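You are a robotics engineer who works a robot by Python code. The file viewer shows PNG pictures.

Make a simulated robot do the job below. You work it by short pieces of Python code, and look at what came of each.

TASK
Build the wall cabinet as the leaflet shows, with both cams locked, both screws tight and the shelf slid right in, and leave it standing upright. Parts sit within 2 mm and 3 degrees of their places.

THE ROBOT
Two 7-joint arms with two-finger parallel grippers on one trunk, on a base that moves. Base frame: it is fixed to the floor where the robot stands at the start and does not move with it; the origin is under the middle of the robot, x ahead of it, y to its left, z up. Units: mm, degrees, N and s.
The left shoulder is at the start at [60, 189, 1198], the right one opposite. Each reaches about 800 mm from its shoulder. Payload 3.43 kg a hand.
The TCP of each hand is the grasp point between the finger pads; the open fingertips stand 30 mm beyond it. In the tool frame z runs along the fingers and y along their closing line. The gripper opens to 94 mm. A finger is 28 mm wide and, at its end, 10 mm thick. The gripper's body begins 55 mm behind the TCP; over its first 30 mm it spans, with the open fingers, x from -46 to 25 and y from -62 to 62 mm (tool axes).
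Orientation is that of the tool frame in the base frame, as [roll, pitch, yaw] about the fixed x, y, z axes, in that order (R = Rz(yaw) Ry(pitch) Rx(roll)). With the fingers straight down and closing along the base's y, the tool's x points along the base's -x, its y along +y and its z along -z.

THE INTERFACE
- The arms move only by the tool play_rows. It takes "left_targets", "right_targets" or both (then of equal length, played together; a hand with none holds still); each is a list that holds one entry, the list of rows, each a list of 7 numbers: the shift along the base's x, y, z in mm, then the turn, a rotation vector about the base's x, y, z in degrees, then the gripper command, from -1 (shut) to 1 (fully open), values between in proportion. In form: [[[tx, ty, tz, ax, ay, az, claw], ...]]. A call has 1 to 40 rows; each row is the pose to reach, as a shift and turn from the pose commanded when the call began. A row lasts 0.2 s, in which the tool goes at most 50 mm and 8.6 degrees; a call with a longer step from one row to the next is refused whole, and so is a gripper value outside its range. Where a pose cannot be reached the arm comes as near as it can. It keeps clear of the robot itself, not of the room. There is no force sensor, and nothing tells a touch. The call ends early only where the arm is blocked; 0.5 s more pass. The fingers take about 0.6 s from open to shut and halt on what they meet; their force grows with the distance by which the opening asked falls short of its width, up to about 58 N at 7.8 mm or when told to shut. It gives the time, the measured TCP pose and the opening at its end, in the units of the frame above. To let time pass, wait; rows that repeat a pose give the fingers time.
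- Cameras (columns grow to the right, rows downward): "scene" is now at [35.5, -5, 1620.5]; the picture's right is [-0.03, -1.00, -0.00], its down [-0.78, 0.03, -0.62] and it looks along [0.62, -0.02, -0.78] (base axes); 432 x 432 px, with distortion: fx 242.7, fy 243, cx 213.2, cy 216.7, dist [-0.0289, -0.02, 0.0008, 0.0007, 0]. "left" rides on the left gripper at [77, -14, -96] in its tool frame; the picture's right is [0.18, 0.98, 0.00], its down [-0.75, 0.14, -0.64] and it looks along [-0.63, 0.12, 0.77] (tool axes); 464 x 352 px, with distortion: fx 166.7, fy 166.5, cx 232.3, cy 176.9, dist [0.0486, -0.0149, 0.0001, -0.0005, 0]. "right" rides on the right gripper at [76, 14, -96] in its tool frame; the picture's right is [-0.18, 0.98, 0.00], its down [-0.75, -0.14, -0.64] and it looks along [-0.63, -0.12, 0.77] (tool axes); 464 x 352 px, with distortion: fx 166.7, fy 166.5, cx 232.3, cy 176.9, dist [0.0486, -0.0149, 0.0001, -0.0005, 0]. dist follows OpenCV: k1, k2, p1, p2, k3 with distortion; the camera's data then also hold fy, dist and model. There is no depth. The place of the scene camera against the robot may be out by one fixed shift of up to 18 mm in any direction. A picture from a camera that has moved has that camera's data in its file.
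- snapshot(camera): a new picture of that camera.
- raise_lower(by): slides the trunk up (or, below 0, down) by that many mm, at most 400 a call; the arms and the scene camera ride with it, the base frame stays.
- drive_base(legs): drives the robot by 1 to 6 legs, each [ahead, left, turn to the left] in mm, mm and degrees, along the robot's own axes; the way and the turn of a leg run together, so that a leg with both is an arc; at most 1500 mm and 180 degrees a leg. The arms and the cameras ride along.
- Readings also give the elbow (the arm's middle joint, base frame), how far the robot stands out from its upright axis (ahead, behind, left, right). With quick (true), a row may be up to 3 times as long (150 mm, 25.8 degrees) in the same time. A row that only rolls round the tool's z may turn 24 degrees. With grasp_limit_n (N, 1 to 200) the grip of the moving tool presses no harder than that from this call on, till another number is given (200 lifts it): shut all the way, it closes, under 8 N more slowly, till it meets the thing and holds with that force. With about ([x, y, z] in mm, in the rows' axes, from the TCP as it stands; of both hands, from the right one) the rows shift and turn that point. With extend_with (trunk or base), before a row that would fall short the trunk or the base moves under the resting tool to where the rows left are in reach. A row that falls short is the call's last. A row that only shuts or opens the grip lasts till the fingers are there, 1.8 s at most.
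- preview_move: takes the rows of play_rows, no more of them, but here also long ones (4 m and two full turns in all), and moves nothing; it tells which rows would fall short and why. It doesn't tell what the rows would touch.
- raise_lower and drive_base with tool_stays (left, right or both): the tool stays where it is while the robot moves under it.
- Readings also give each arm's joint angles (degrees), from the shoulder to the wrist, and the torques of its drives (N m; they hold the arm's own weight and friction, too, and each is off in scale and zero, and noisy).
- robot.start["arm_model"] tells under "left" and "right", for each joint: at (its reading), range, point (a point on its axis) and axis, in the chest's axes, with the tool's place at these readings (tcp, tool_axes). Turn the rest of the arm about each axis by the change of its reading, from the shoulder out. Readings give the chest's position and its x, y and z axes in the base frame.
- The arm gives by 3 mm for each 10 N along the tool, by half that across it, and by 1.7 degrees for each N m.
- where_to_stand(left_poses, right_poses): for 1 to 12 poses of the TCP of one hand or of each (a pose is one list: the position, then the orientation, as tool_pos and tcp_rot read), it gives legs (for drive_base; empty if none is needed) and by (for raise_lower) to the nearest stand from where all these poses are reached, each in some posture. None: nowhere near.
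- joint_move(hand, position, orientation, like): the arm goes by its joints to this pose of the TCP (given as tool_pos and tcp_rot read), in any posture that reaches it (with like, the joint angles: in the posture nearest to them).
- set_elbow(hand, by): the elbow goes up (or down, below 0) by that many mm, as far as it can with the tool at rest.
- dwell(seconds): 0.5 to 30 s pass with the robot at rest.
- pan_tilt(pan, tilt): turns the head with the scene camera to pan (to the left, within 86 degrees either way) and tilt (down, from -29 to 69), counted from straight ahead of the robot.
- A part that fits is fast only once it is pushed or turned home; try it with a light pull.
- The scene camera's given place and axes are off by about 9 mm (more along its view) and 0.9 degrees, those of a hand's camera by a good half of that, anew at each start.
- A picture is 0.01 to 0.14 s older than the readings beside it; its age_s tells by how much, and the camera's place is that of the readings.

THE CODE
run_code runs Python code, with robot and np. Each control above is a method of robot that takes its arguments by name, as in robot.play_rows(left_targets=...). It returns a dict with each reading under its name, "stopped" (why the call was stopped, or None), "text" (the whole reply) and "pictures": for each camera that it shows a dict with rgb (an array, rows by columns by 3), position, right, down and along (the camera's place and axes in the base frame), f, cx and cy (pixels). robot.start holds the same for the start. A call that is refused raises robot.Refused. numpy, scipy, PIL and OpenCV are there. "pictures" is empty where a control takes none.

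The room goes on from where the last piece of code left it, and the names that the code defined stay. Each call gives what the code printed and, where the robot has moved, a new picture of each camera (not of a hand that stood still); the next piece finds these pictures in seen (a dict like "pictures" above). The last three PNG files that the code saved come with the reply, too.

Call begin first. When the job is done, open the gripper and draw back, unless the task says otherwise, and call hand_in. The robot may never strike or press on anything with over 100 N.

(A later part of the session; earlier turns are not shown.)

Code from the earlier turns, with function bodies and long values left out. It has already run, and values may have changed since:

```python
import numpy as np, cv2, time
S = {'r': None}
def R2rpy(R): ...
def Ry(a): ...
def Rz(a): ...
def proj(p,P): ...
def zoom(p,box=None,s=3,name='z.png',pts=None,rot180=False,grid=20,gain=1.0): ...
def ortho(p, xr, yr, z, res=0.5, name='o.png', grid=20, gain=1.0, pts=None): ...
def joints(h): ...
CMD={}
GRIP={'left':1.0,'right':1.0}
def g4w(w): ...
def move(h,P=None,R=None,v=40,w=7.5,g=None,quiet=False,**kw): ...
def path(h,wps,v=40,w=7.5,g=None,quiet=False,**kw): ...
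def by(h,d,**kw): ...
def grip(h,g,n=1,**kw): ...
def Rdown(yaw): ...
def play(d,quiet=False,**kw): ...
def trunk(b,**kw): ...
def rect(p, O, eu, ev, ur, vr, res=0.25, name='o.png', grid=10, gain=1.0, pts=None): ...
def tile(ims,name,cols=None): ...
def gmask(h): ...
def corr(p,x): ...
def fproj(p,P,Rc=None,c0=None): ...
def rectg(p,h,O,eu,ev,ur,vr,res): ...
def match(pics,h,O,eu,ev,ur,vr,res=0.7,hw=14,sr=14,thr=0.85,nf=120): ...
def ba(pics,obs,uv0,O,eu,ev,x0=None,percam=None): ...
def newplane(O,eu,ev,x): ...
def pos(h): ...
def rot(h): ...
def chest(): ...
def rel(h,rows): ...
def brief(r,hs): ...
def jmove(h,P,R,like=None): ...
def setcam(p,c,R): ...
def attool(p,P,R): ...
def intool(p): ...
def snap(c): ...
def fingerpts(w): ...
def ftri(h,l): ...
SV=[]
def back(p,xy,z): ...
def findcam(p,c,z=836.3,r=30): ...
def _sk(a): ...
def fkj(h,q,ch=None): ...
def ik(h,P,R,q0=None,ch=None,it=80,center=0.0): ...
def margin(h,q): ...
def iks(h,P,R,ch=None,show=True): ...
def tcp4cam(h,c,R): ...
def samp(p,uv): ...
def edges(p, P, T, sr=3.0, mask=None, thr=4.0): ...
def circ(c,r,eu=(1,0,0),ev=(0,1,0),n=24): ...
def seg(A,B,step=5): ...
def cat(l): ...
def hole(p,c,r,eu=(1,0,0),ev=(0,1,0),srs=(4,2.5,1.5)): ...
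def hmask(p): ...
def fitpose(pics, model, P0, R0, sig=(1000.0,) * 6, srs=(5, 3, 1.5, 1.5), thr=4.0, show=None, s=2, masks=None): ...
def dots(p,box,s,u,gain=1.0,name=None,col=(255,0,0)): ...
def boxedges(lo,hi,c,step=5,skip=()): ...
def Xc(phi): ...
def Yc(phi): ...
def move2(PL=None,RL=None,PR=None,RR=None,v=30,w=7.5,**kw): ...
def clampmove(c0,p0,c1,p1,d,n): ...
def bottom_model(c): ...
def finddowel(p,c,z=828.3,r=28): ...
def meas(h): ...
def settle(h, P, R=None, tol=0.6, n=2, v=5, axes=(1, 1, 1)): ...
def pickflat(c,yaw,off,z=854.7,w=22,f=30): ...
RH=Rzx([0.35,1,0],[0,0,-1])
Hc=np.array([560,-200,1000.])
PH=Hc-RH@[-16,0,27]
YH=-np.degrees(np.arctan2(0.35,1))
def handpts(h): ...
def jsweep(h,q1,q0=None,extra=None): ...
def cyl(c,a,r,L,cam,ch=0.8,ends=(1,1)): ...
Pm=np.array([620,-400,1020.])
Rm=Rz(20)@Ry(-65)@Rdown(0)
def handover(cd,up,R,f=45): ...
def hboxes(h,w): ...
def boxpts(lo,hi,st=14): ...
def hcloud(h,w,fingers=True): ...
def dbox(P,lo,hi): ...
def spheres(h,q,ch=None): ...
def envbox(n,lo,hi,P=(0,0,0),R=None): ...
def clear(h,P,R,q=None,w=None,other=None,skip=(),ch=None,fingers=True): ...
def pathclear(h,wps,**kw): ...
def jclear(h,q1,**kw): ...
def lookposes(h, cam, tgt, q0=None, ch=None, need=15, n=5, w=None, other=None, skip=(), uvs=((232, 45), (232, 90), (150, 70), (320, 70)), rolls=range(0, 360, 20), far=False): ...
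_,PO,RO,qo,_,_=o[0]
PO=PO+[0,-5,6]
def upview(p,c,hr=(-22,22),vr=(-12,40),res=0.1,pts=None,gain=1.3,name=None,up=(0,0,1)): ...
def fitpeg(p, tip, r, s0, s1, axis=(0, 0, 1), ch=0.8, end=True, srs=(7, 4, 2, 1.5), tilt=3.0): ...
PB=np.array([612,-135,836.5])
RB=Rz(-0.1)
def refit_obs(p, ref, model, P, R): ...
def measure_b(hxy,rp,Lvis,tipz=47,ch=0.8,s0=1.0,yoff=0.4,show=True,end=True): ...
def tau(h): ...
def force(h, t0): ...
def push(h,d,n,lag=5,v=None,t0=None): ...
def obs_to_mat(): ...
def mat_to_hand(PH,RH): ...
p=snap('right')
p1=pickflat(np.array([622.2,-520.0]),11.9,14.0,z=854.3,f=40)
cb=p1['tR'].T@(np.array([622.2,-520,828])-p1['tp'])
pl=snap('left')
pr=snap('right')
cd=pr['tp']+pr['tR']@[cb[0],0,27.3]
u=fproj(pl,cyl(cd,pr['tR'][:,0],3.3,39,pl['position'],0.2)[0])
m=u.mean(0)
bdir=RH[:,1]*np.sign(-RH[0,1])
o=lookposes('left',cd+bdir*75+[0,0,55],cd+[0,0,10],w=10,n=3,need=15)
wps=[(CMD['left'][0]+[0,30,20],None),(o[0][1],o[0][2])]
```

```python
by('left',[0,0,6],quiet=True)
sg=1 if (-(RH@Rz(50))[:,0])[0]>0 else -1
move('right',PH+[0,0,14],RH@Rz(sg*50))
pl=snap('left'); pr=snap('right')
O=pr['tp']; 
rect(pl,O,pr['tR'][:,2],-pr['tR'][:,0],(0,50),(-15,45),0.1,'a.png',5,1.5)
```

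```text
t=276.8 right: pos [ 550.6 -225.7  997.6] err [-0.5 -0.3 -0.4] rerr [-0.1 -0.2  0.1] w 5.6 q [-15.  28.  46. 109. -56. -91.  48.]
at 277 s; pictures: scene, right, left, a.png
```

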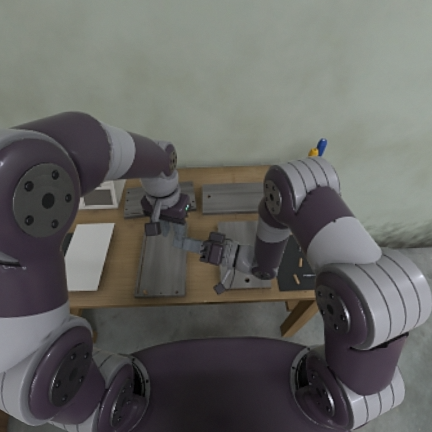

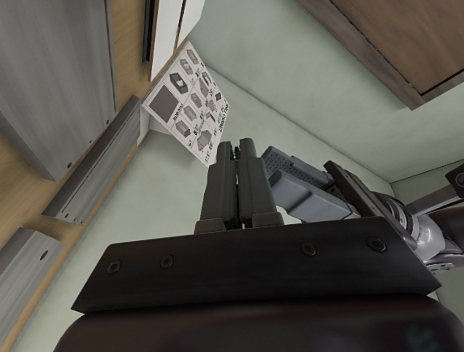

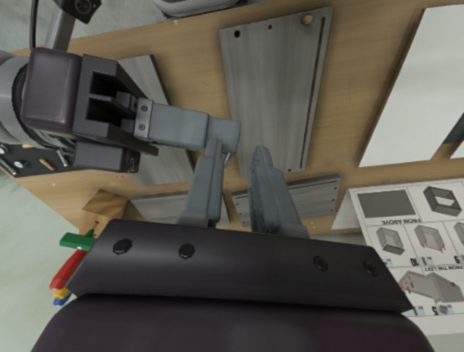

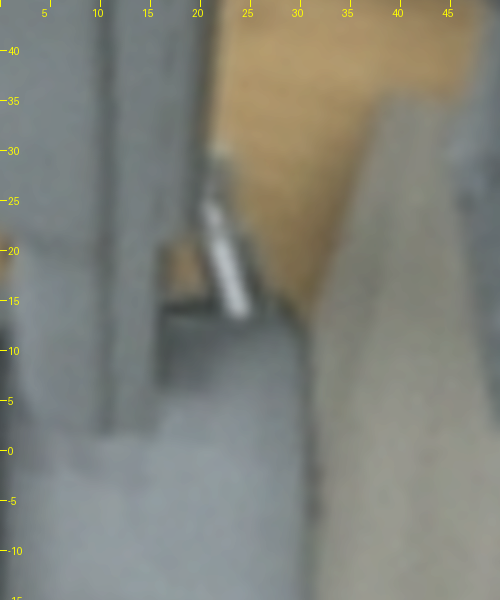

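```python
RH2=RH@Ry(17); btop=np.array([-30,0,19.6]); bax=np.array([-np.cos(np.radians(17)),0,-np.sin(np.radians(17))])
top=Hc+[0,0,12]
move('right',top-RH2@btop,RH2)
move('left',top+[0,0,13+20],Rdown(YH),g=g4w(26))
pl=snap('left'); pr=snap('right'); top=pr['tp']+pr['tR']@btop; ax=pr['tR']@bax
u=fproj(pl,cyl(top-ax*9,ax,3.3,18,pl['position'],0.2)[0]); m=u.mean(0)
dots(pl,(m[0]-25,m[1]-25,m[0]+25,m[1]+25),10,u,1.5,'a.png')
```

```text
t=278.8 right: pos [ 551.  -225.5  988.6] err [ 0.1  0.5 -0.4] rerr [ 0.1  0.2 -0. ] w 5.6 q [-17.  15.  47. 111. -56. -69.   6.] 
t=279.5 left: pos [ 560.2 -199.9 1043.1] err [ 0.2  0.1 -1.9] rerr [-0.1  0.   0.2] w 26.0 q [-16.   7.  17. 109.   0.  48.  -3.]
at 279 s; pictures: scene, right, left, a.png
```

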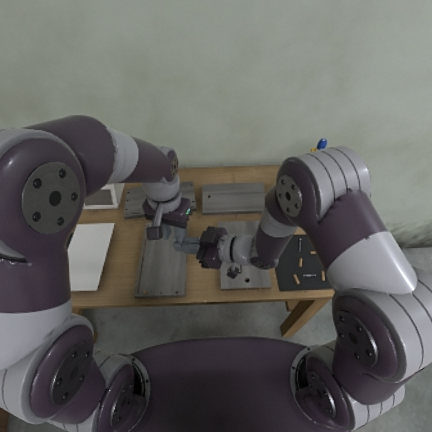

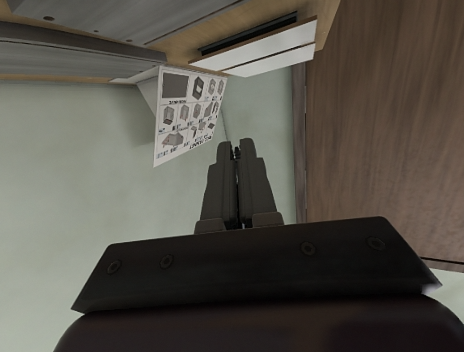

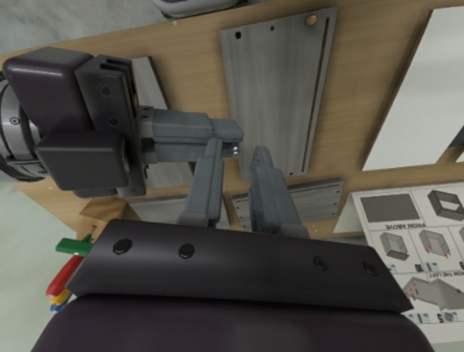

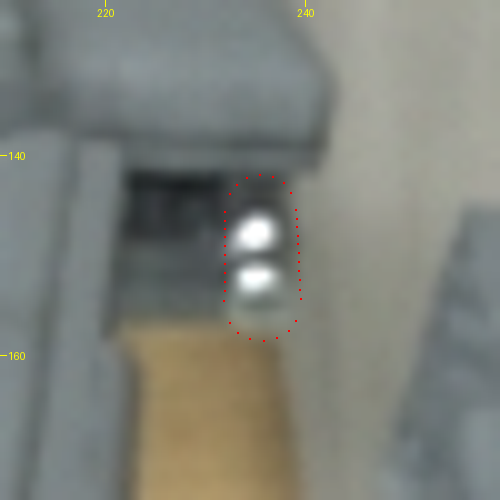

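```python
RH2=RH@Ry(4); piv=np.array([-4.5,0,27.3]); pv=Hc+[0,0,-14]
move('right',pv-RH2@piv,RH2)
pr=snap('right'); pv=pr['tp']+pr['tR']@piv
handover(pv,42,Rdown(YH),f=200)
pr=snap('right'); pl=snap('left')
tip=pl['tp']+pl['tR']@[0,0.4,54]
upview(pr,tip,vr=(-10,40),name='a.png',gain=1.6)
```

```text
t=280.3 right: pos [ 551.3 -224.6  983.6] err [0.4 1.4 0.2] rerr [0.1 0.  0.1] w 5.6 q [-15.  23.  53. 104. -56. -86.   0.] 
left-target [ 0.23 -0.61  0.06]
t=283.3 left: pos [ 560.7 -199.8 1028.6] err [ 0.3 -0.7 -0.4] rerr [-0.1  0.   0.2] w 4.3 q [-15.   8.  18. 109.   0.  45.  -4.] 
left w 4.3
at 285 s; pictures: scene, right, left, a.png
```

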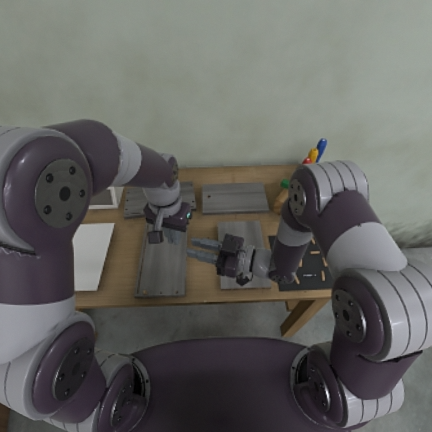

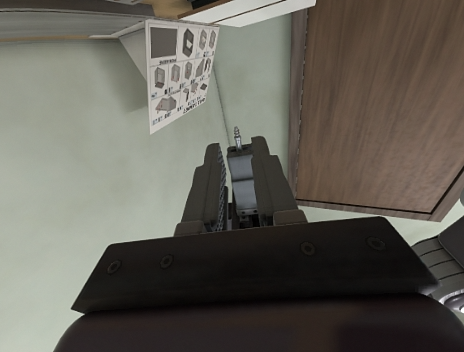

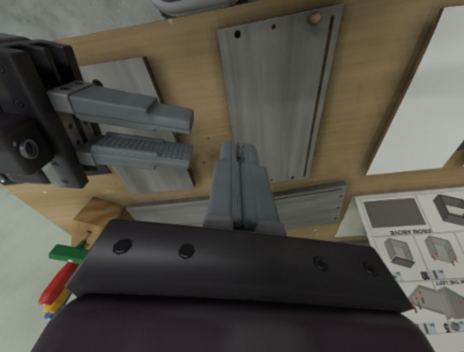

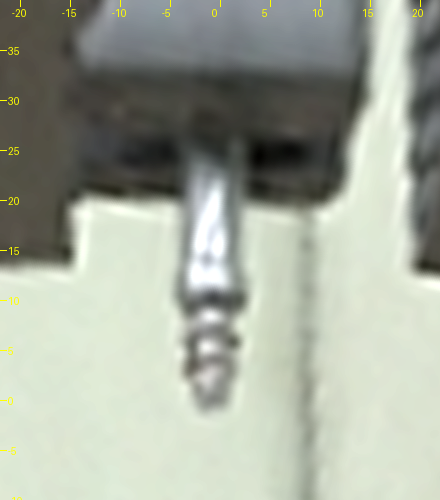

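```python
def to_obs(PO,RO):
    path('right',[([480,-300,1000],RO),(PO+[-10,-20,60],RO),(PO,RO)],g=g4w(5),v=30,quiet=True)
def setref(model,show=None):
    pr=snap('right')
    P_,R_,info=fitpose([pr],model,PB,RB,(2,2,1,0.2,0.2,0.6),srs=(8,6,4,2.5,1.5),show=show,s=3); print('ref',P_-PB,R2rpy(R_@RB.T),info['n'],info['inl'],info['med'])
    D_=RB@R_.T; S['ref']=attool(pr,PB+D_@(pr['tp']-P_),D_@pr['tR'])
def bottom_model2(c):
    l=boxedges((-135,-75,-16),(135,75,0),c,step=3,skip=((2,0),))
    for X in (-127,127):
        for Y,r in ((-50,4),(-5,2.4),(40,4)):
            if (X,Y) not in USED: l.append(circ((X,Y,0),r,n=16))
    l+=[seg((-126,63,0),(126,63,0),4),seg((-126,67,0),(126,67,0),4)][:0]
    for (X,Y),(r,H) in USED.items():
        if r==4: l.append(cyl((X,Y,H/2+1),(0,0,1),4,H-4,c,0,(0,0)))
    return cat(l)
USED={(-127,40):(4,20)}; bottom_model=bottom_model2
move('left',[520,-60,1010],Rdown(0),quiet=True)
to_obs(PO+[0,-40,0],RO)
hl=PB+RB@[-127,-5,0]
move('left',hl+[0,0,54.5+35],Rdown(0),v=30,quiet=True)
setref(bottom_model,'b.png')
move('left',hl+[0,0,54.5+8],v=8)
d=measure_b((-127,-5),3.25,23,tipz=54.5,s0=15,end=False)
```

```text
ref [ 0.89 -0.32 -2.37] [-0.21 -0.17 -0.1 ] 98 83 0.23
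t=294.4 left: pos [ 486.2 -138.3  897.9] err [ 1.2  1.5 -1.1] rerr [-0.  -0.1  0. ] w 4.3 q [ -7.   9.  36. 123.  -0.  12.   7.] 
L tip-hole [0.25 1.42 7.4 ] 139 0.1 | R tip-hole [0.39 1.41 7.4 ] tilt 0.3 dr -0.0 0.1 fit 66 0.26
at 294 s; pictures: scene, right, left, b.png, a.png
```

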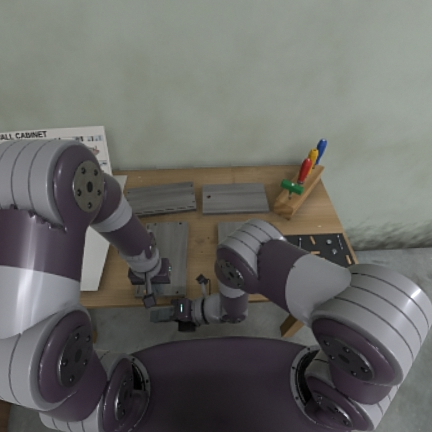

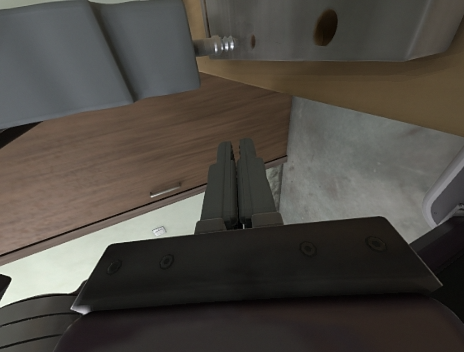

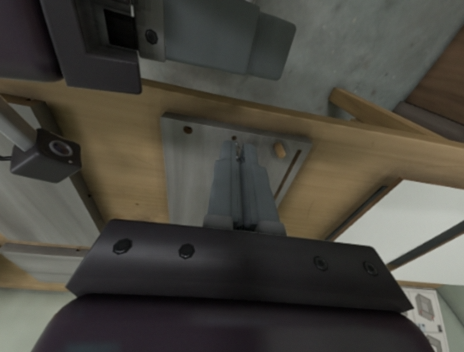

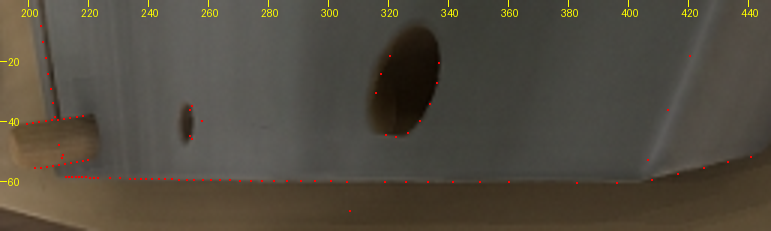

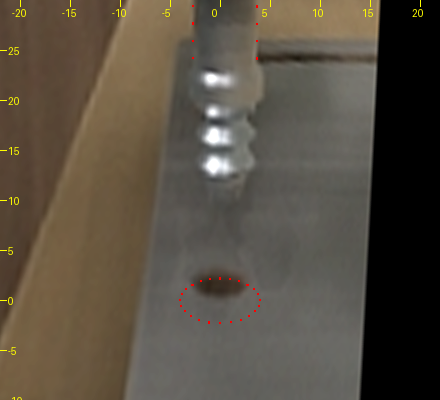

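```python
def align(meas_fn,h='left',tol=0.45,n=6,gain=0.6,zt=None):
    for i in range(n):
        d=meas_fn()
        if np.linalg.norm(d[:2])<tol and (zt is None or abs(d[2]-zt)<1.2): return d
        by(h,[-gain*d[0],-gain*d[1],0 if zt is None else 0.8*(zt-d[2])],v=2,quiet=True)
    return meas_fn()
d=align(lambda:measure_b((-127,-5),3.25,23,tipz=54.5,s0=15,end=False,show=False),zt=2.5)
v1=S['view']
t0=tau('left'); push('left',[0,0,-2],5,lag=2.0)
d=measure_b((-127,-5),3.25,23,tipz=54.5,s0=15,end=False,show=False); tile([v1,S['view']],'a.png')
```

```text
L tip-hole [0.21 1.41 7.47] 139 0.11 | R tip-hole [0.42 1.4  7.47] tilt 0.2 dr -0.0 0.06 fit 69 0.27
L tip-hole [0.56 0.12 3.54] 128 0.16 | R tip-hole [0.85 0.12 3.54] tilt 0.4 dr -0.0 0.13 fit 73 0.19
L tip-hole [-0.44 -0.36  2.74] 134 0.12 | R tip-hole [-0.21 -0.36  2.74] tilt 0.1 dr -0.0 0.06 fit 70 0.26
cmd 2.0 went 1.3 lag -0.4 pos [ 484.6 -139.   891.8] F [ 2.  2. -2.] w 4.3
cmd 4.0 went 1.8 lag 1.1 pos [ 484.6 -139.7  891.3] F [  4.  -2. -10.] w 4.3
cmd 6.0 went 5.1 lag -0.1 pos [ 484.2 -140.   888.1] F [ 2. -2. -5.] w 4.3
cmd 8.0 went 5.1 lag 1.8 pos [ 484.2 -139.9  888. ] F [  1.   0. -11.] w 4.3
cmd 10.0 went 5.0 lag 4.0 pos [ 483.9 -139.5  888.2] F [  2.  -1. -17.] w 4.3
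L tip-hole [ 0.01  0.02 -2.39] 131 0.14 | R tip-hole [ 0.12  0.02 -2.39] tilt 0.1 dr 0.0 0.05 fit 58 0.27
at 299 s; pictures: scene, left, a.png
```

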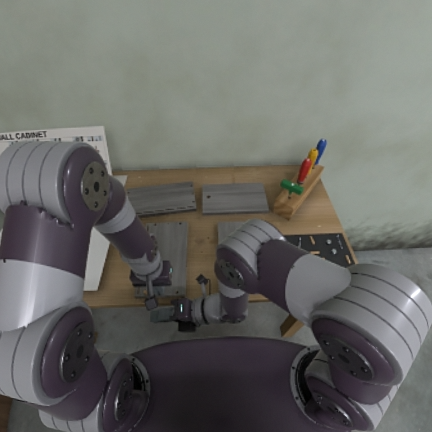

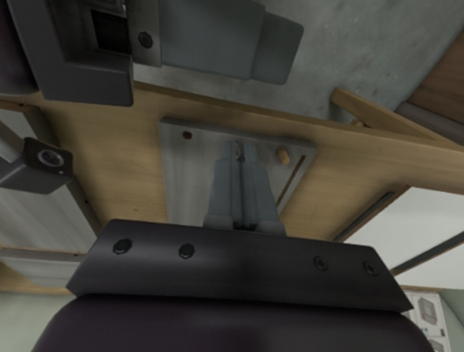

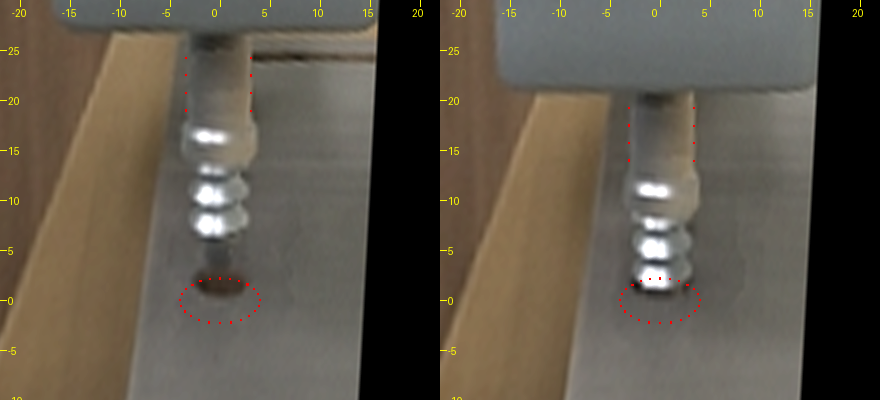

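```python
def roll(h,ang,dz=0,w=15,g=None,quiet=True,**kw):
    P0,R0=CMD[h]; n=int(np.ceil(abs(ang)/w)); g=GRIP[h] if g is None else g
    return play({h:[(P0+R0[:,2]*dz*k/n,R0@Rz(ang*k/n),g) for k in range(1,n+1)]},quiet,**kw)
def obsview(c,**kw):
    pr=attool(snap('right'),S['ref']['tp'],S['ref']['tR']); S['pr']=pr
    return upview(pr,c,**kw)
ims=[]
for k in range(3):
    roll('left',55,0.3,w=10); P,R=meas('left'); print(P,CMD['left'][0],np.round(joints('left')),tau('left')[6],np.round(force('left',t0)))
    ims.append(obsview(hl,vr=(-10,30),hr=(-18,18)))
tile(ims,'a.png')
```

```text
[ 484.63 -140.33  887.23] [ 484.23 -140.69  883.89] [ -7.  11.  37. 122.  -0.  10. -47.] 0.06 [ -1.  -2. -13.]
[ 483.63 -139.67  886.41] [ 484.23 -140.69  883.59] [  -7.   11.   38.  121.    1.   10. -104.] -0.03 [  1.   0. -11.]
[ 483.5  -139.33  885.78] [ 484.23 -140.69  883.29] [  -7.   10.   39.  120.   -1.   10. -157.] -0.04 [  1.  -2. -10.]
at 303 s; pictures: scene, left, a.png
```

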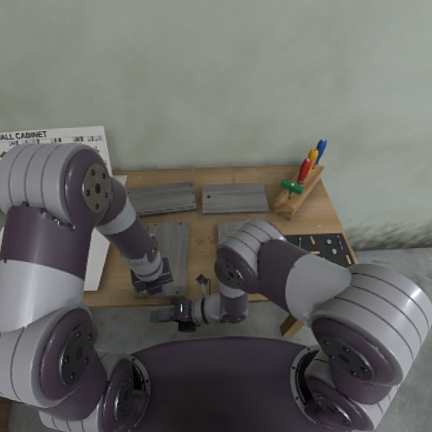

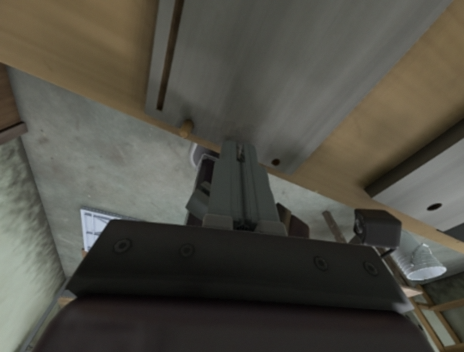

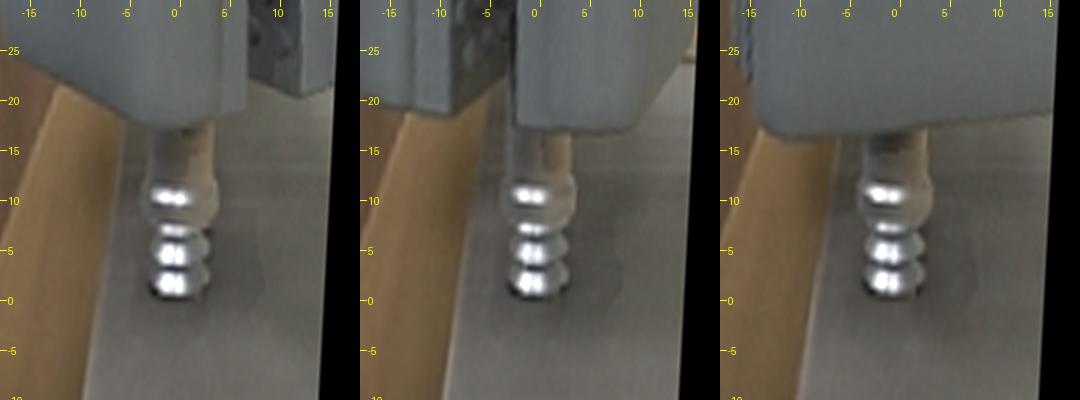

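```python
by('left',[0,0,2.5],v=2,quiet=True)
grip('left',g4w(18),3,quiet=True); by('left',[0,0,22],v=10,quiet=True)
i1=obsview(hl,vr=(-10,45),hr=(-18,18))
roll('left',-165,w=20,g=g4w(60))
by('left',[45,0,0],quiet=True)
pl=snap('left'); uv=proj(pl,hl+[0,0,36])[0]
tile([i1,zoom(pl,(uv[0]-25,uv[1]-25,uv[0]+25,uv[1]+25),10,None,gain=1.3)],'a.png')
```

```text
at 309 s; pictures: scene, left, a.png
```

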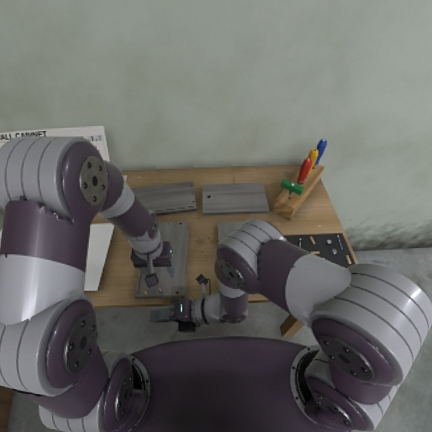

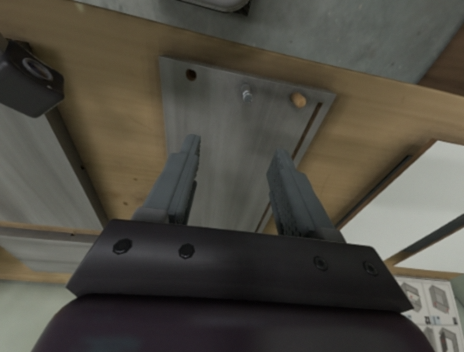

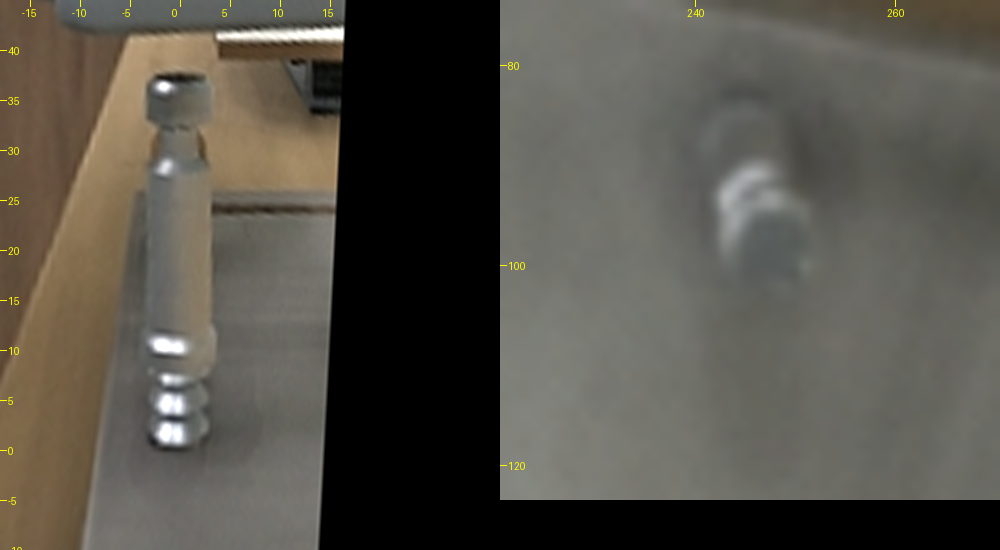

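```python
grip('left',-1,3,quiet=True)
move('left',hl+[0,0,36.5+28+5],Rdown(0),v=15,quiet=True); print(settle('left',hl+[0,0,36.5+28+5]))
push('left',[0,0,-3],10,lag=13)
by('left',[0,0,25],v=8,quiet=True)
obsview(hl,vr=(-10,45),hr=(-18,18),name='a.png')
```

```text
[0.73 0.43 1.03]
cmd 3.0 went 3.1 lag -0.3 pos [ 485.8 -140.5  904. ] F [ 2.  2. -5.] w 0.0
cmd 6.0 went 6.7 lag -0.9 pos [ 486.  -139.9  900.3] F [-2. -1. -1.] w 0.0
cmd 9.0 went 6.8 lag 2.0 pos [ 485.9 -140.   900.2] F [  1.   3. -10.] w 0.0
cmd 12.0 went 5.8 lag 6.0 pos [ 486.4 -140.6  901.2] F [  0.   1. -21.] w 0.0
cmd 15.0 went 5.9 lag 8.9 pos [ 486.5 -140.8  901.1] F [ -2.  -1. -27.] w 0.0
cmd 18.0 went 6.1 lag 11.7 pos [ 487.2 -140.5  900.9] F [  0.   0. -33.] w 0.0
cmd 21.0 went 6.5 lag 14.3 pos [ 486.  -140.6  900.5] F [ -1.   3. -43.] w 0.0
at 318 s; pictures: scene, left, a.png
```

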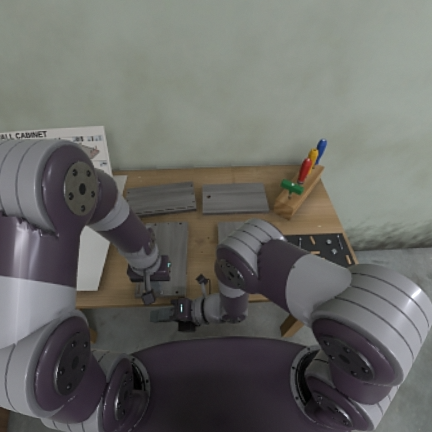

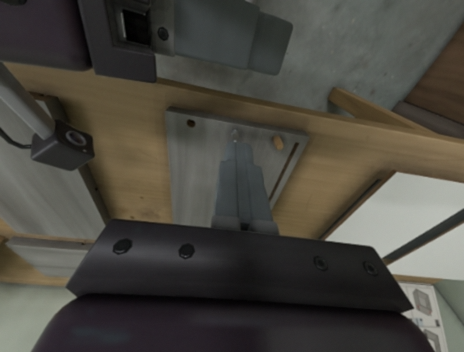

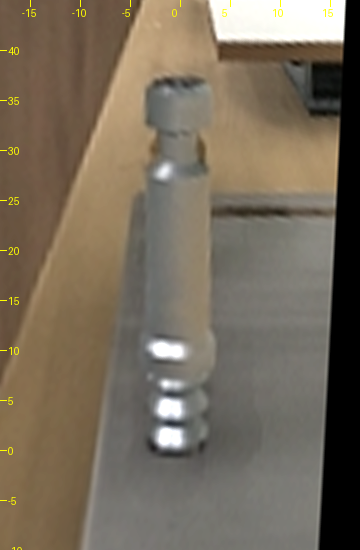

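```python
move('left',[520,20,1000],Rdown(0),quiet=True)
envbox('pins',(478,-150,836),(492,-88,875))
head=hl+[0,0,36]
o=lookposes('right',head+[-5,-30,62],head,w=5,n=3,need=14,rolls=range(0,360,10))
print(pathclear('right',[(CMD['right'][0]+[-10,0,30],None),(o[0][1],o[0][2])]))
```

```text
39 [ 416. -115.  851.] z [ 0.06  0.78 -0.63] x [0.86 0.28 0.42] [ -51.   23.   61.   93.  -36.  -48. -120.] (22.0, 'table') (320, 70)
   38 [ 420. -104.  856.] z [ 0.13  0.77 -0.63] x [0.93 0.13 0.36] [ -55.   22.   60.   94.  -27.  -48. -115.] (20.8, 'table') (320, 70)
   37 [425. -94. 862.] z [ 0.21  0.75 -0.63] x [ 0.96 -0.02  0.29] [ -58.   22.   59.   94.  -19.  -46. -109.] (19.8, 'table') (320, 70)
((22.0, 'table'), 'ikerr', 0.0, 'margin', 17, array([ -51.,   14.,   74.,   83.,  -39.,  -44., -116.]))
at 319 s; pictures: scene, left
```

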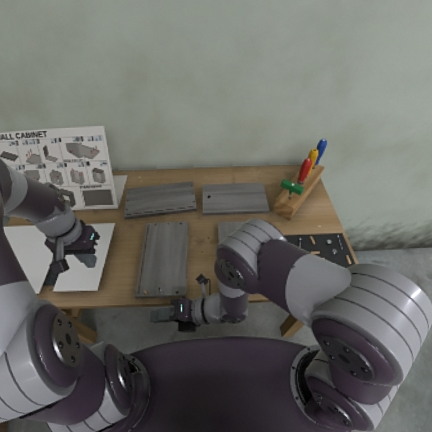

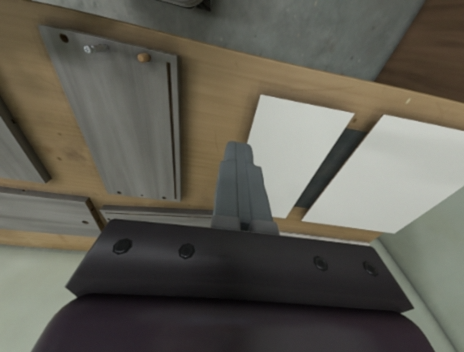

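```python
path('right',[(CMD['right'][0]+[-10,0,30],None),(o[0][1],o[0][2])],v=20)
pr=snap('right'); uv=proj(pr,head)[0]
tile([zoom(pr,(uv[0]-22,uv[1]-22,uv[0]+22,uv[1]+22),10,None,gain=1.2),ortho(pr,(head[0]-8,head[0]+8),(head[1]-8,head[1]+8),head[2],0.04,None,5,1.2)],'a.png')
```

```text
t=321.8 right: pos [ 417.  -113.7  851.6] err [0.8 0.9 0.8] rerr [-0.2 -0.1 -0.2] w 5.2 q [ -51.   14.   74.   84.  -39.  -44. -116.]
at 322 s; pictures: scene, right, a.png
```

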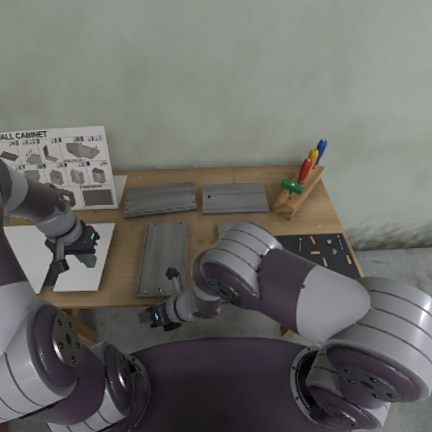

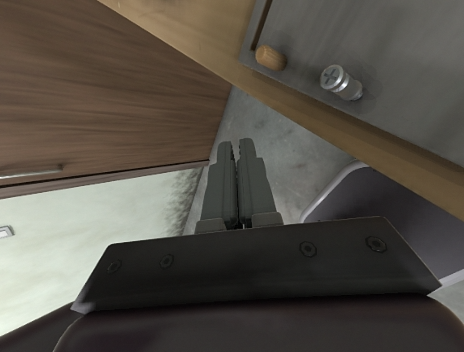

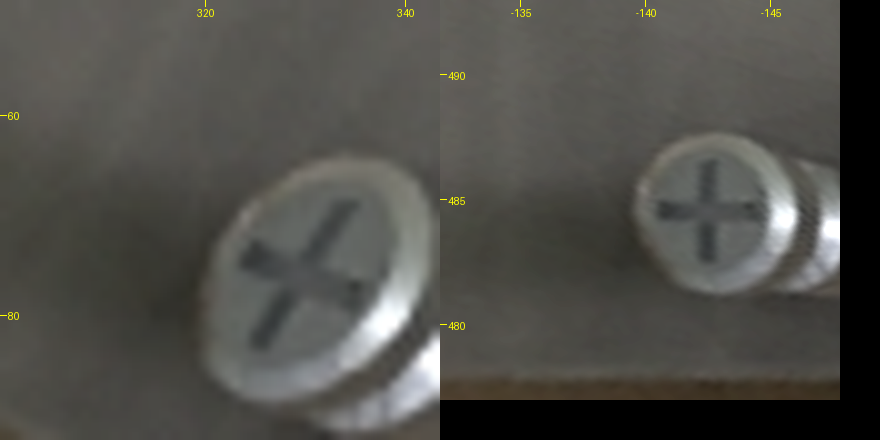

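```python
def fetch_dowel(c0,flip=False):
    move('right',[c0[0]-10,c0[1],900],Rdown(0),g=g4w(50),quiet=True)
    p=snap('right'); c,a,sz=finddowel(p,c0); print('dowel',c,round(a,1),sz)
    if flip: a+=180 if a<0 else -180
    p1=pickflat(c,a,16); cb=p1['tR'].T@(np.r_[c,828.3]-p1['tp']); print('in hand',cb)
    assert 5<S['r']['right_grip_width']<8
    mat_to_hand(PH,RH)
    return cb
def show_dowel(cb,Rl=None):
    pr=snap('right'); cd=pr['tp']+pr['tR']@[cb[0],0,27]
    move('left',cd+[0,0,32+22],Rdown(YH) if Rl is None else Rl,g=g4w(26),quiet=True)
    pl=snap('left'); pr=snap('right'); cd=pr['tp']+pr['tR']@[cb[0],0,27]
    u=fproj(pl,cyl(cd,pr['tR'][:,0],4,30,pl['position'])[0]); m=u.mean(0)
    dots(pl,(m[0]-22,m[1]-22,m[0]+22,m[1]+22),8,u,1.3,'a.png'); return cd
path('right',[(CMD['right'][0]+[-10,-30,60],None)],quiet=True); move('right',CMD['right'][0],RO,quiet=True)
obs_to_mat()
cb=fetch_dowel((511,-548)); cd=show_dowel(cb)
```

```text
t=331.7 right: pos [ 539.7 -490.6  990.8] err [-0.3 -0.6  0.8] rerr [-0.2  0.2  0.1] w 5.2 q [  0.   9.  17. 120.  -0.  34.  -0.] 
dowel [ 512.4  -548.59] 11.9 [31.38  8.31]
t=337.5 right: pos [ 496.9 -550.6  856.1] err [1.2 0.6 0.4] rerr [0.1 0.  0. ] w 6.0 q [ 14.  23.  32. 120.  -0.   6. -26.] 
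t=338.5 right: pos [ 495.3 -551.4  895.3] err [-0.4 -0.2 -0.4] rerr [0.1 0.  0. ] w 6.0 q [ 14.  16.  29. 123.  -0.  12. -26.] 
in hand [-16.04  -1.18  27.05]
t=342.0 right: pos [ 620.2 -398.6 1019.4] err [ 0.2  1.4 -0.6] rerr [-0.   0.3 -0. ] w 6.0 q [ -6.   1.  42. 128. -15. -56.   3.]
at 346 s; pictures: scene, right, left, a.png
```

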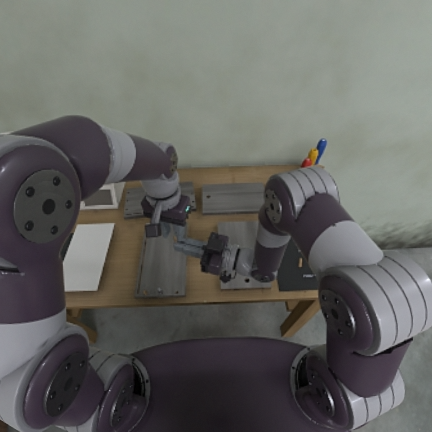

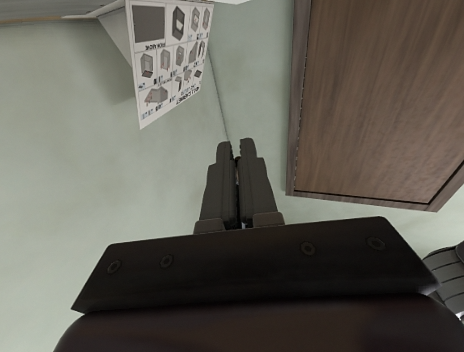

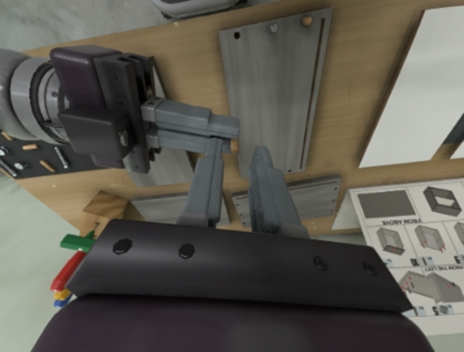

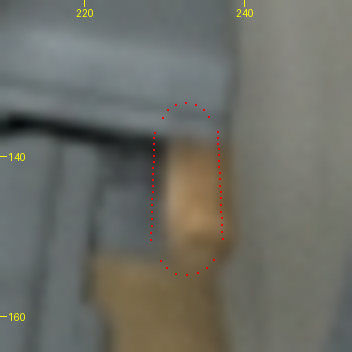

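```python
handover(cd+RH[:,2]*1.3,32,Rdown(YH),f=200)
USED[(-127,-5)]=(3.3,36)
move('left',[520,-80,1010],Rdown(0),quiet=True)
POf=PO+[0,-88,0]; print(clear('right',POf,RO,ik('right',POf,RO)[0],5))
to_obs(POf,RO)
hl=PB+RB@[-127,-50,0]
move('left',hl+[0,0,47+40],Rdown(0),v=30,quiet=True)
def setref(model,show=None):
    pr=snap('right')
    P_,R_,info=fitpose([pr],model,PB,RB,(2,2,0.4,0.1,0.1,0.5),srs=(6,4,2.5,1.5),show=show,s=3); print('ref',P_-PB,R2rpy(R_@RB.T),info['n'],info['inl'],info['med'])
    D_=RB@R_.T; S['ref']=attool(pr,PB+D_@(pr['tp']-P_),D_@pr['tR'])
setref(bottom_model,'b.png')
move('left',hl+[0,0,47+8],v=8)
d=measure_b((-127,-50),4,10)
```

```text
left-target [ 2.44 -0.15  1.19]
t=349.2 left: pos [ 562.6 -201.  1035.3] err [ 2.7 -1.5  0.2] rerr [-0.3  0.   0.1] w 6.0 q [-15.   5.  22. 106.   0.  47.  -4.] 
left w 6.0
(17.4, 'table')
ref [-0.   -2.22 -0.52] [-0.07 -0.09 -0.01] 90 75 0.2
t=359.7 left: pos [ 486.4 -183.2  891.2] err [ 1.5  1.6 -0.3] rerr [ 0.  -0.2  0.1] w 6.1 q [-16.   9.  41. 117.  -0.  12.  17.] 
L tip-hole [1.23 1.81 7.47] 96 0.15 | R tip-hole [-0.4   1.83  7.72] tilt -0.4 dr -0.0 0.14 fit 44 0.18
at 360 s; pictures: scene, right, left, b.png, a.png
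```

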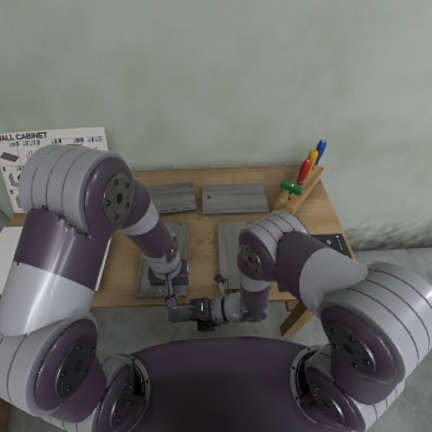

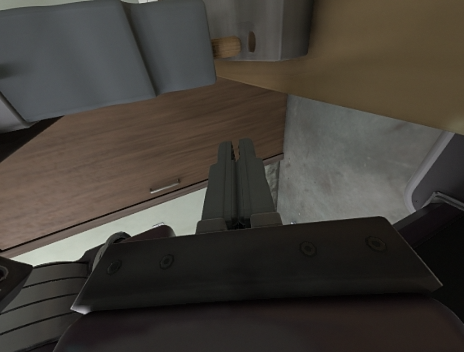

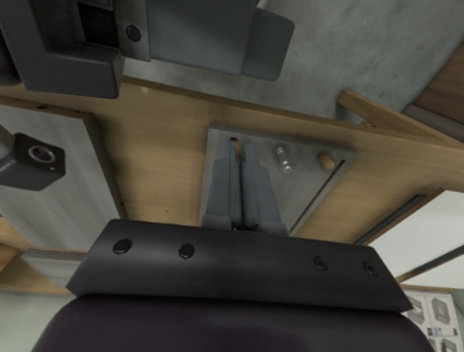

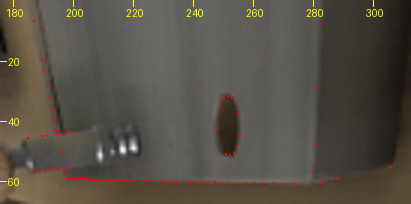

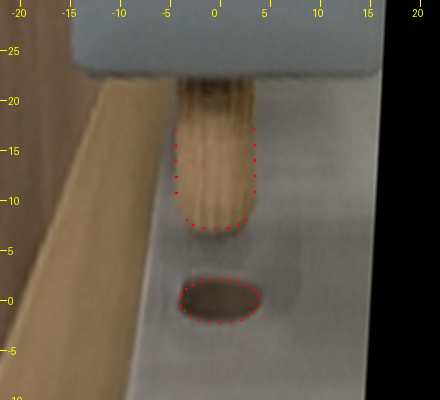

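```python
def press_home(top,lag=11,h='left',tipoff=28):
    grip(h,-1,3,quiet=True,grasp_limit_n=200)
    move(h,np.array(top)+[0,0,tipoff+4],v=6,quiet=True)
    push(h,[0,0,-4],7,lag=lag)
    by(h,[0,0,34],v=10,quiet=True)
d=align(lambda:measure_b((-127,-50),4,10,show=False),zt=2.5); v1=S['view']
assert np.linalg.norm(d[:2])<0.8
push('left',[0,0,-3],7,lag=5)
by('left',[0,0,3],v=3,quiet=True); grip('left',g4w(16),3,quiet=True); by('left',[0,0,30],v=12,quiet=True)
v2=obsview(hl,vr=(-10,30)); tile([v1,v2],'a.png')
```

```text
L tip-hole [1.22 1.76 7.51] 95 0.11 | R tip-hole [-0.43  1.78  7.75] tilt -0.3 dr -0.0 0.12 fit 41 0.16
L tip-hole [ 1.15 -0.22  3.04] 102 0.16 | R tip-hole [ 1.79 -0.23  3.  ] tilt -0.3 dr 0.0 0.23 fit 39 0.11
L tip-hole [-0.05 -0.    2.36] 84 0.14 | R tip-hole [-1.65 -0.01  2.79] tilt -0.5 dr 0.0 0.15 fit 33 0.17
L tip-hole [ 1.26 -0.24  2.12] 97 0.14 | R tip-hole [ 1.92 -0.25  1.02] tilt 0.4 dr -0.0 0.14 fit 41 0.2
L tip-hole [ 0.28 -0.1   4.12] 94 0.12 | R tip-hole [-1.35 -0.1   4.27] tilt -0.5 dr 0.0 0.18 fit 40 0.21
L tip-hole [ 0.76 -1.    2.49] 95 0.11 | R tip-hole [ 1.57 -1.01  1.06] tilt 0.8 dr -0.0 0.26 fit 36 0.2
L tip-hole [ 0.6  -0.86  4.01] 104 0.12 | R tip-hole [-0.82 -0.85  3.87] tilt -0.2 dr -0.0 0.17 fit 34 0.13
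Traceback (most recent call last):
  File "code83", line 8, in <module>
    assert np.linalg.norm(d[:2])<0.8
           ^^^^^^^^^^^^^^^^^^^^^^^^^
AssertionError
at 363 s; pictures: scene, left
```

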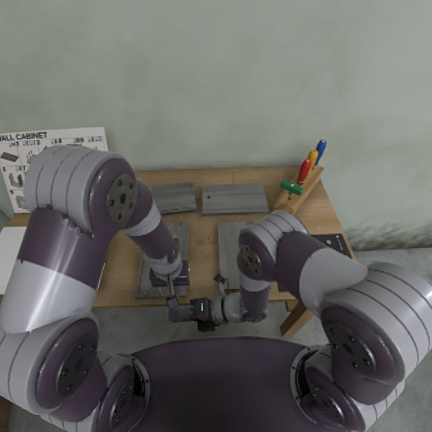

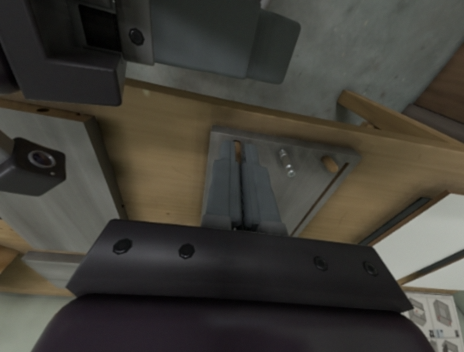

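```python
def measure_l(hxy,toff,model=None):
    pl=snap('left')
    P,R,info=fitpose([pl],model or bottom_model,PB,RB,(3,3,0.7,0.1,0.1,1)); d=pl['tp']+pl['tR']@toff-(P+R@[hxy[0],hxy[1],0])
    print('L',d,info['inl'],info['med']); return d
toff=np.array([1.63,0.4,46.8])
d=align(lambda:measure_l((-127,-50),toff),zt=2.5); v1=obsview(hl,vr=(-10,30),pts=circ(hl,4)[0])
assert np.linalg.norm(d[:2])<0.8
push('left',[0,0,-3],7,lag=5)
by('left',[0,0,3],v=3,quiet=True); grip('left',g4w(16),3,quiet=True); by('left',[0,0,30],v=12,quiet=True)
v2=obsview(hl,vr=(-10,30)); tile([v1,v2],'a.png')
```

```text
L [-1.05 -0.88  4.31] 102 0.1
L [-0.84  0.    2.36] 89 0.15
L [-0.16  0.15  2.58] 101 0.13
cmd 3.0 went 1.4 lag 0.6 pos [ 485.8 -184.6  883.8] F [-2.  1.  2.] w 6.1
cmd 6.0 went 4.9 lag 0.1 pos [ 485.3 -184.8  880.4] F [-0.  1.  2.] w 6.1
cmd 9.0 went 5.1 lag 2.9 pos [ 485.7 -184.1  880.2] F [-1. -0. -3.] w 6.1
cmd 12.0 went 8.9 lag 2.0 pos [ 485.8 -184.6  876.3] F [ 1. -2. -9.] w 6.1
cmd 15.0 went 11.4 lag 2.6 pos [ 486.  -184.9  873.8] F [  0.  -1. -13.] w 6.1
cmd 18.0 went 14.4 lag 2.6 pos [ 485.3 -184.9  870.8] F [-4. -0. -8.] w 6.1
cmd 21.0 went 17.4 lag 2.5 pos [ 485.2 -184.6  867.8] F [-1. -0. -6.] w 6.1
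at 372 s; pictures: scene, left, a.png
```

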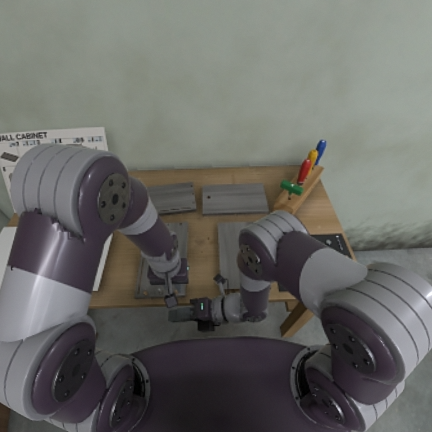

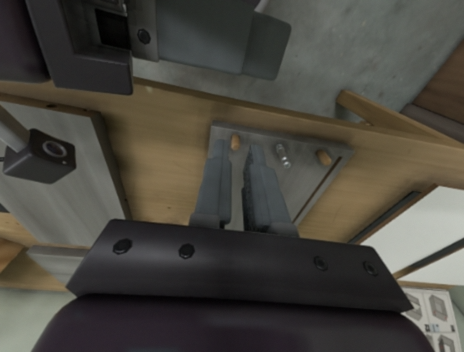

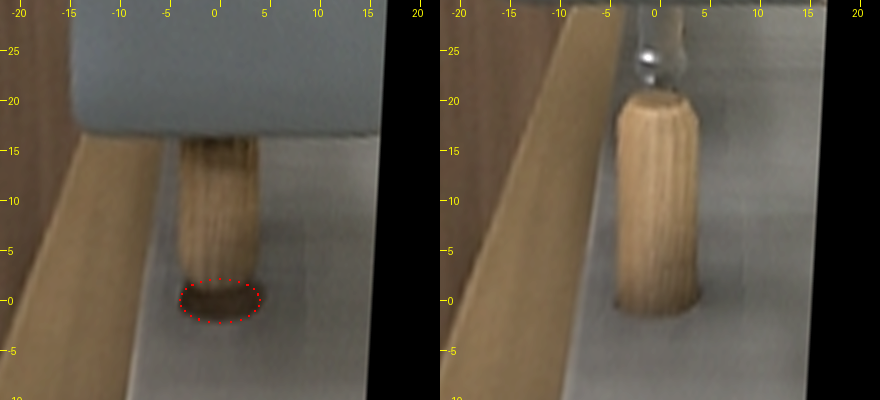

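```python
press_home(hl+[0,0,20],lag=8)
USED[(-127,-50)]=(4,20); envbox('pins',(478,-192,836),(492,-88,875))
obsview(hl,vr=(-10,30),name='b.png')
move('left',[520,20,1020],Rdown(0),quiet=True)
obs_to_mat()
move('right',[640,-560,1060],Ry(-25)@Rdown(0)) if 0 else None
move('right',[660,-500,1080],Rdown(-25),g=1)
pt1=snap('right'); ps=snap('scene')
zoom(ps,(265,130,340,225),7,'a.png')
```

```text
cmd 4.0 went 2.6 lag 0.4 pos [ 485.5 -184.5  884.9] F [ 2.  1. -5.] w 0.3
cmd 8.0 went 3.5 lag 3.6 pos [ 485.1 -184.3  884.1] F [  2.  -0. -19.] w 0.3
cmd 12.0 went 3.6 lag 7.4 pos [ 485.5 -184.1  883.9] F [  3.  -0. -28.] w 0.3
cmd 16.0 went 3.8 lag 11.3 pos [ 485.4 -183.9  883.8] F [  2.  -3. -39.] w 0.3
t=386.3 right: pos [ 539.8 -489.5  990.4] err [-0.2  0.5  0.4] rerr [ 0.2 -0.3 -0.1] w 4.4 q [  1.   8.  19. 119.   0.  34.  -1.] 
!! None ['right hand out of reach, approached as far as the arm can: row 4 (row 4: joint 6 at its end (1 is at the shoulder); short by 26.0 mm and 4.0 degrees)']
t=388.1 right: pos [ 639.1 -499.3 1065.7] err [0. 0. 0.] rerr [0. 0. 0.] w 93.8 q [ 2. 21.  8. 96.  0. 56. 19.] 
Traceback (most recent call last):
  File "code85", line 8, in <module>
    move('right',[660,-500,1080],Rdown(-25),g=1)
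    ~~~~^^^^^^^^^^^^^^^^^^^^^^^^^^^^^^^^^^^^^^^^
RuntimeError: move did not complete
at 388 s; pictures: scene, right, left, b.png
```

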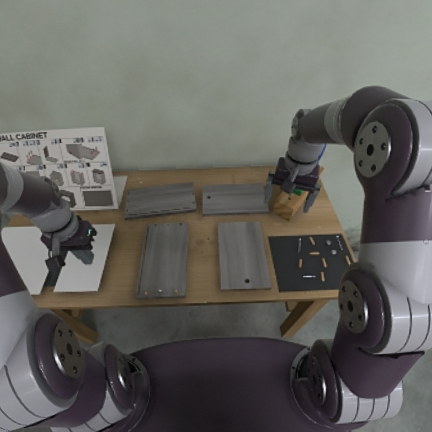

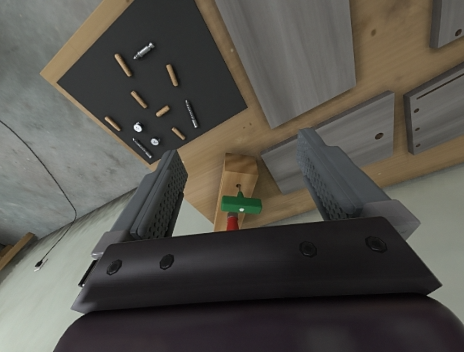

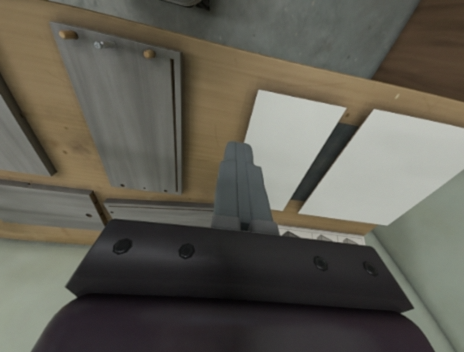

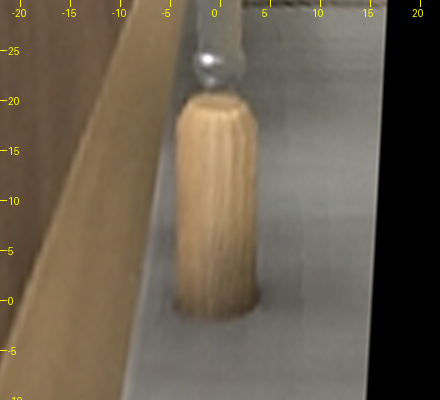

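```python
trunk(170)
move('right',[760,-450,1130],Rdown(-60),g=1)
pt1=snap('right')
move('right',[740,-640,1170],Rdown(0))
pt2=snap('right')
tile([zoom(pt1,(120,60,380,240),3,None),zoom(pt2,(120,60,380,240),3,None)],'a.png')
```

```text
[199.5, -280.7, 1290.0] None []
t=390.6 left: pos [ 521.8   21.5 1186.6] err [0. 0. 0.] rerr [0. 0. 0.] w 0.3 q [ 24.   3.  24. 112.   0.  41. -24.] right: pos [ 639.9 -498.6 1234.1] err [0. 0. 0.] rerr [0. 0. 0.] w 93.8 q [ 2. 24.  1. 99.  0. 55. 19.] 
!! None ['right hand out of reach, approached as far as the arm can: row 6 (row 6: joint 3, 6 at its end (1 is at the shoulder); short by 29.0 mm and 7.0 degrees)']
t=392.4 right: pos [ 736.7 -456.9 1146.9] err [0. 0. 0.] rerr [0. 0. 0.] w 93.8 q [-4. 48.  0. 76.  0. 55. 56.] 
Traceback (most recent call last):
  File "code86", line 3, in <module>
    move('right',[760,-450,1130],Rdown(-60),g=1)
    ~~~~^^^^^^^^^^^^^^^^^^^^^^^^^^^^^^^^^^^^^^^^
RuntimeError: move did not complete
at 392 s; pictures: scene, right, left
```

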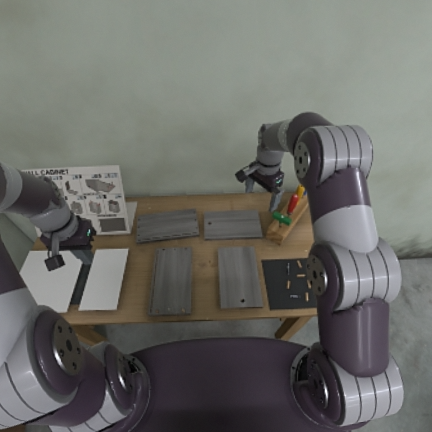

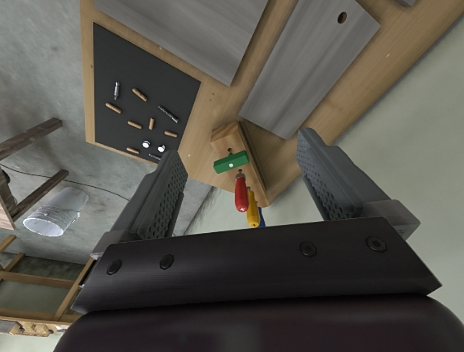

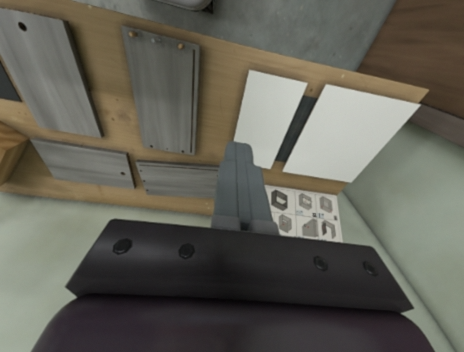

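```python
pt1=snap('right')
tile([zoom(pt1,(195,110,295,235),6,None,grid=10),zoom(SV[5],(0,60,125,290),4,None,grid=10)],'a.png')
```

```text
at 392 s; pictures: a.png
```

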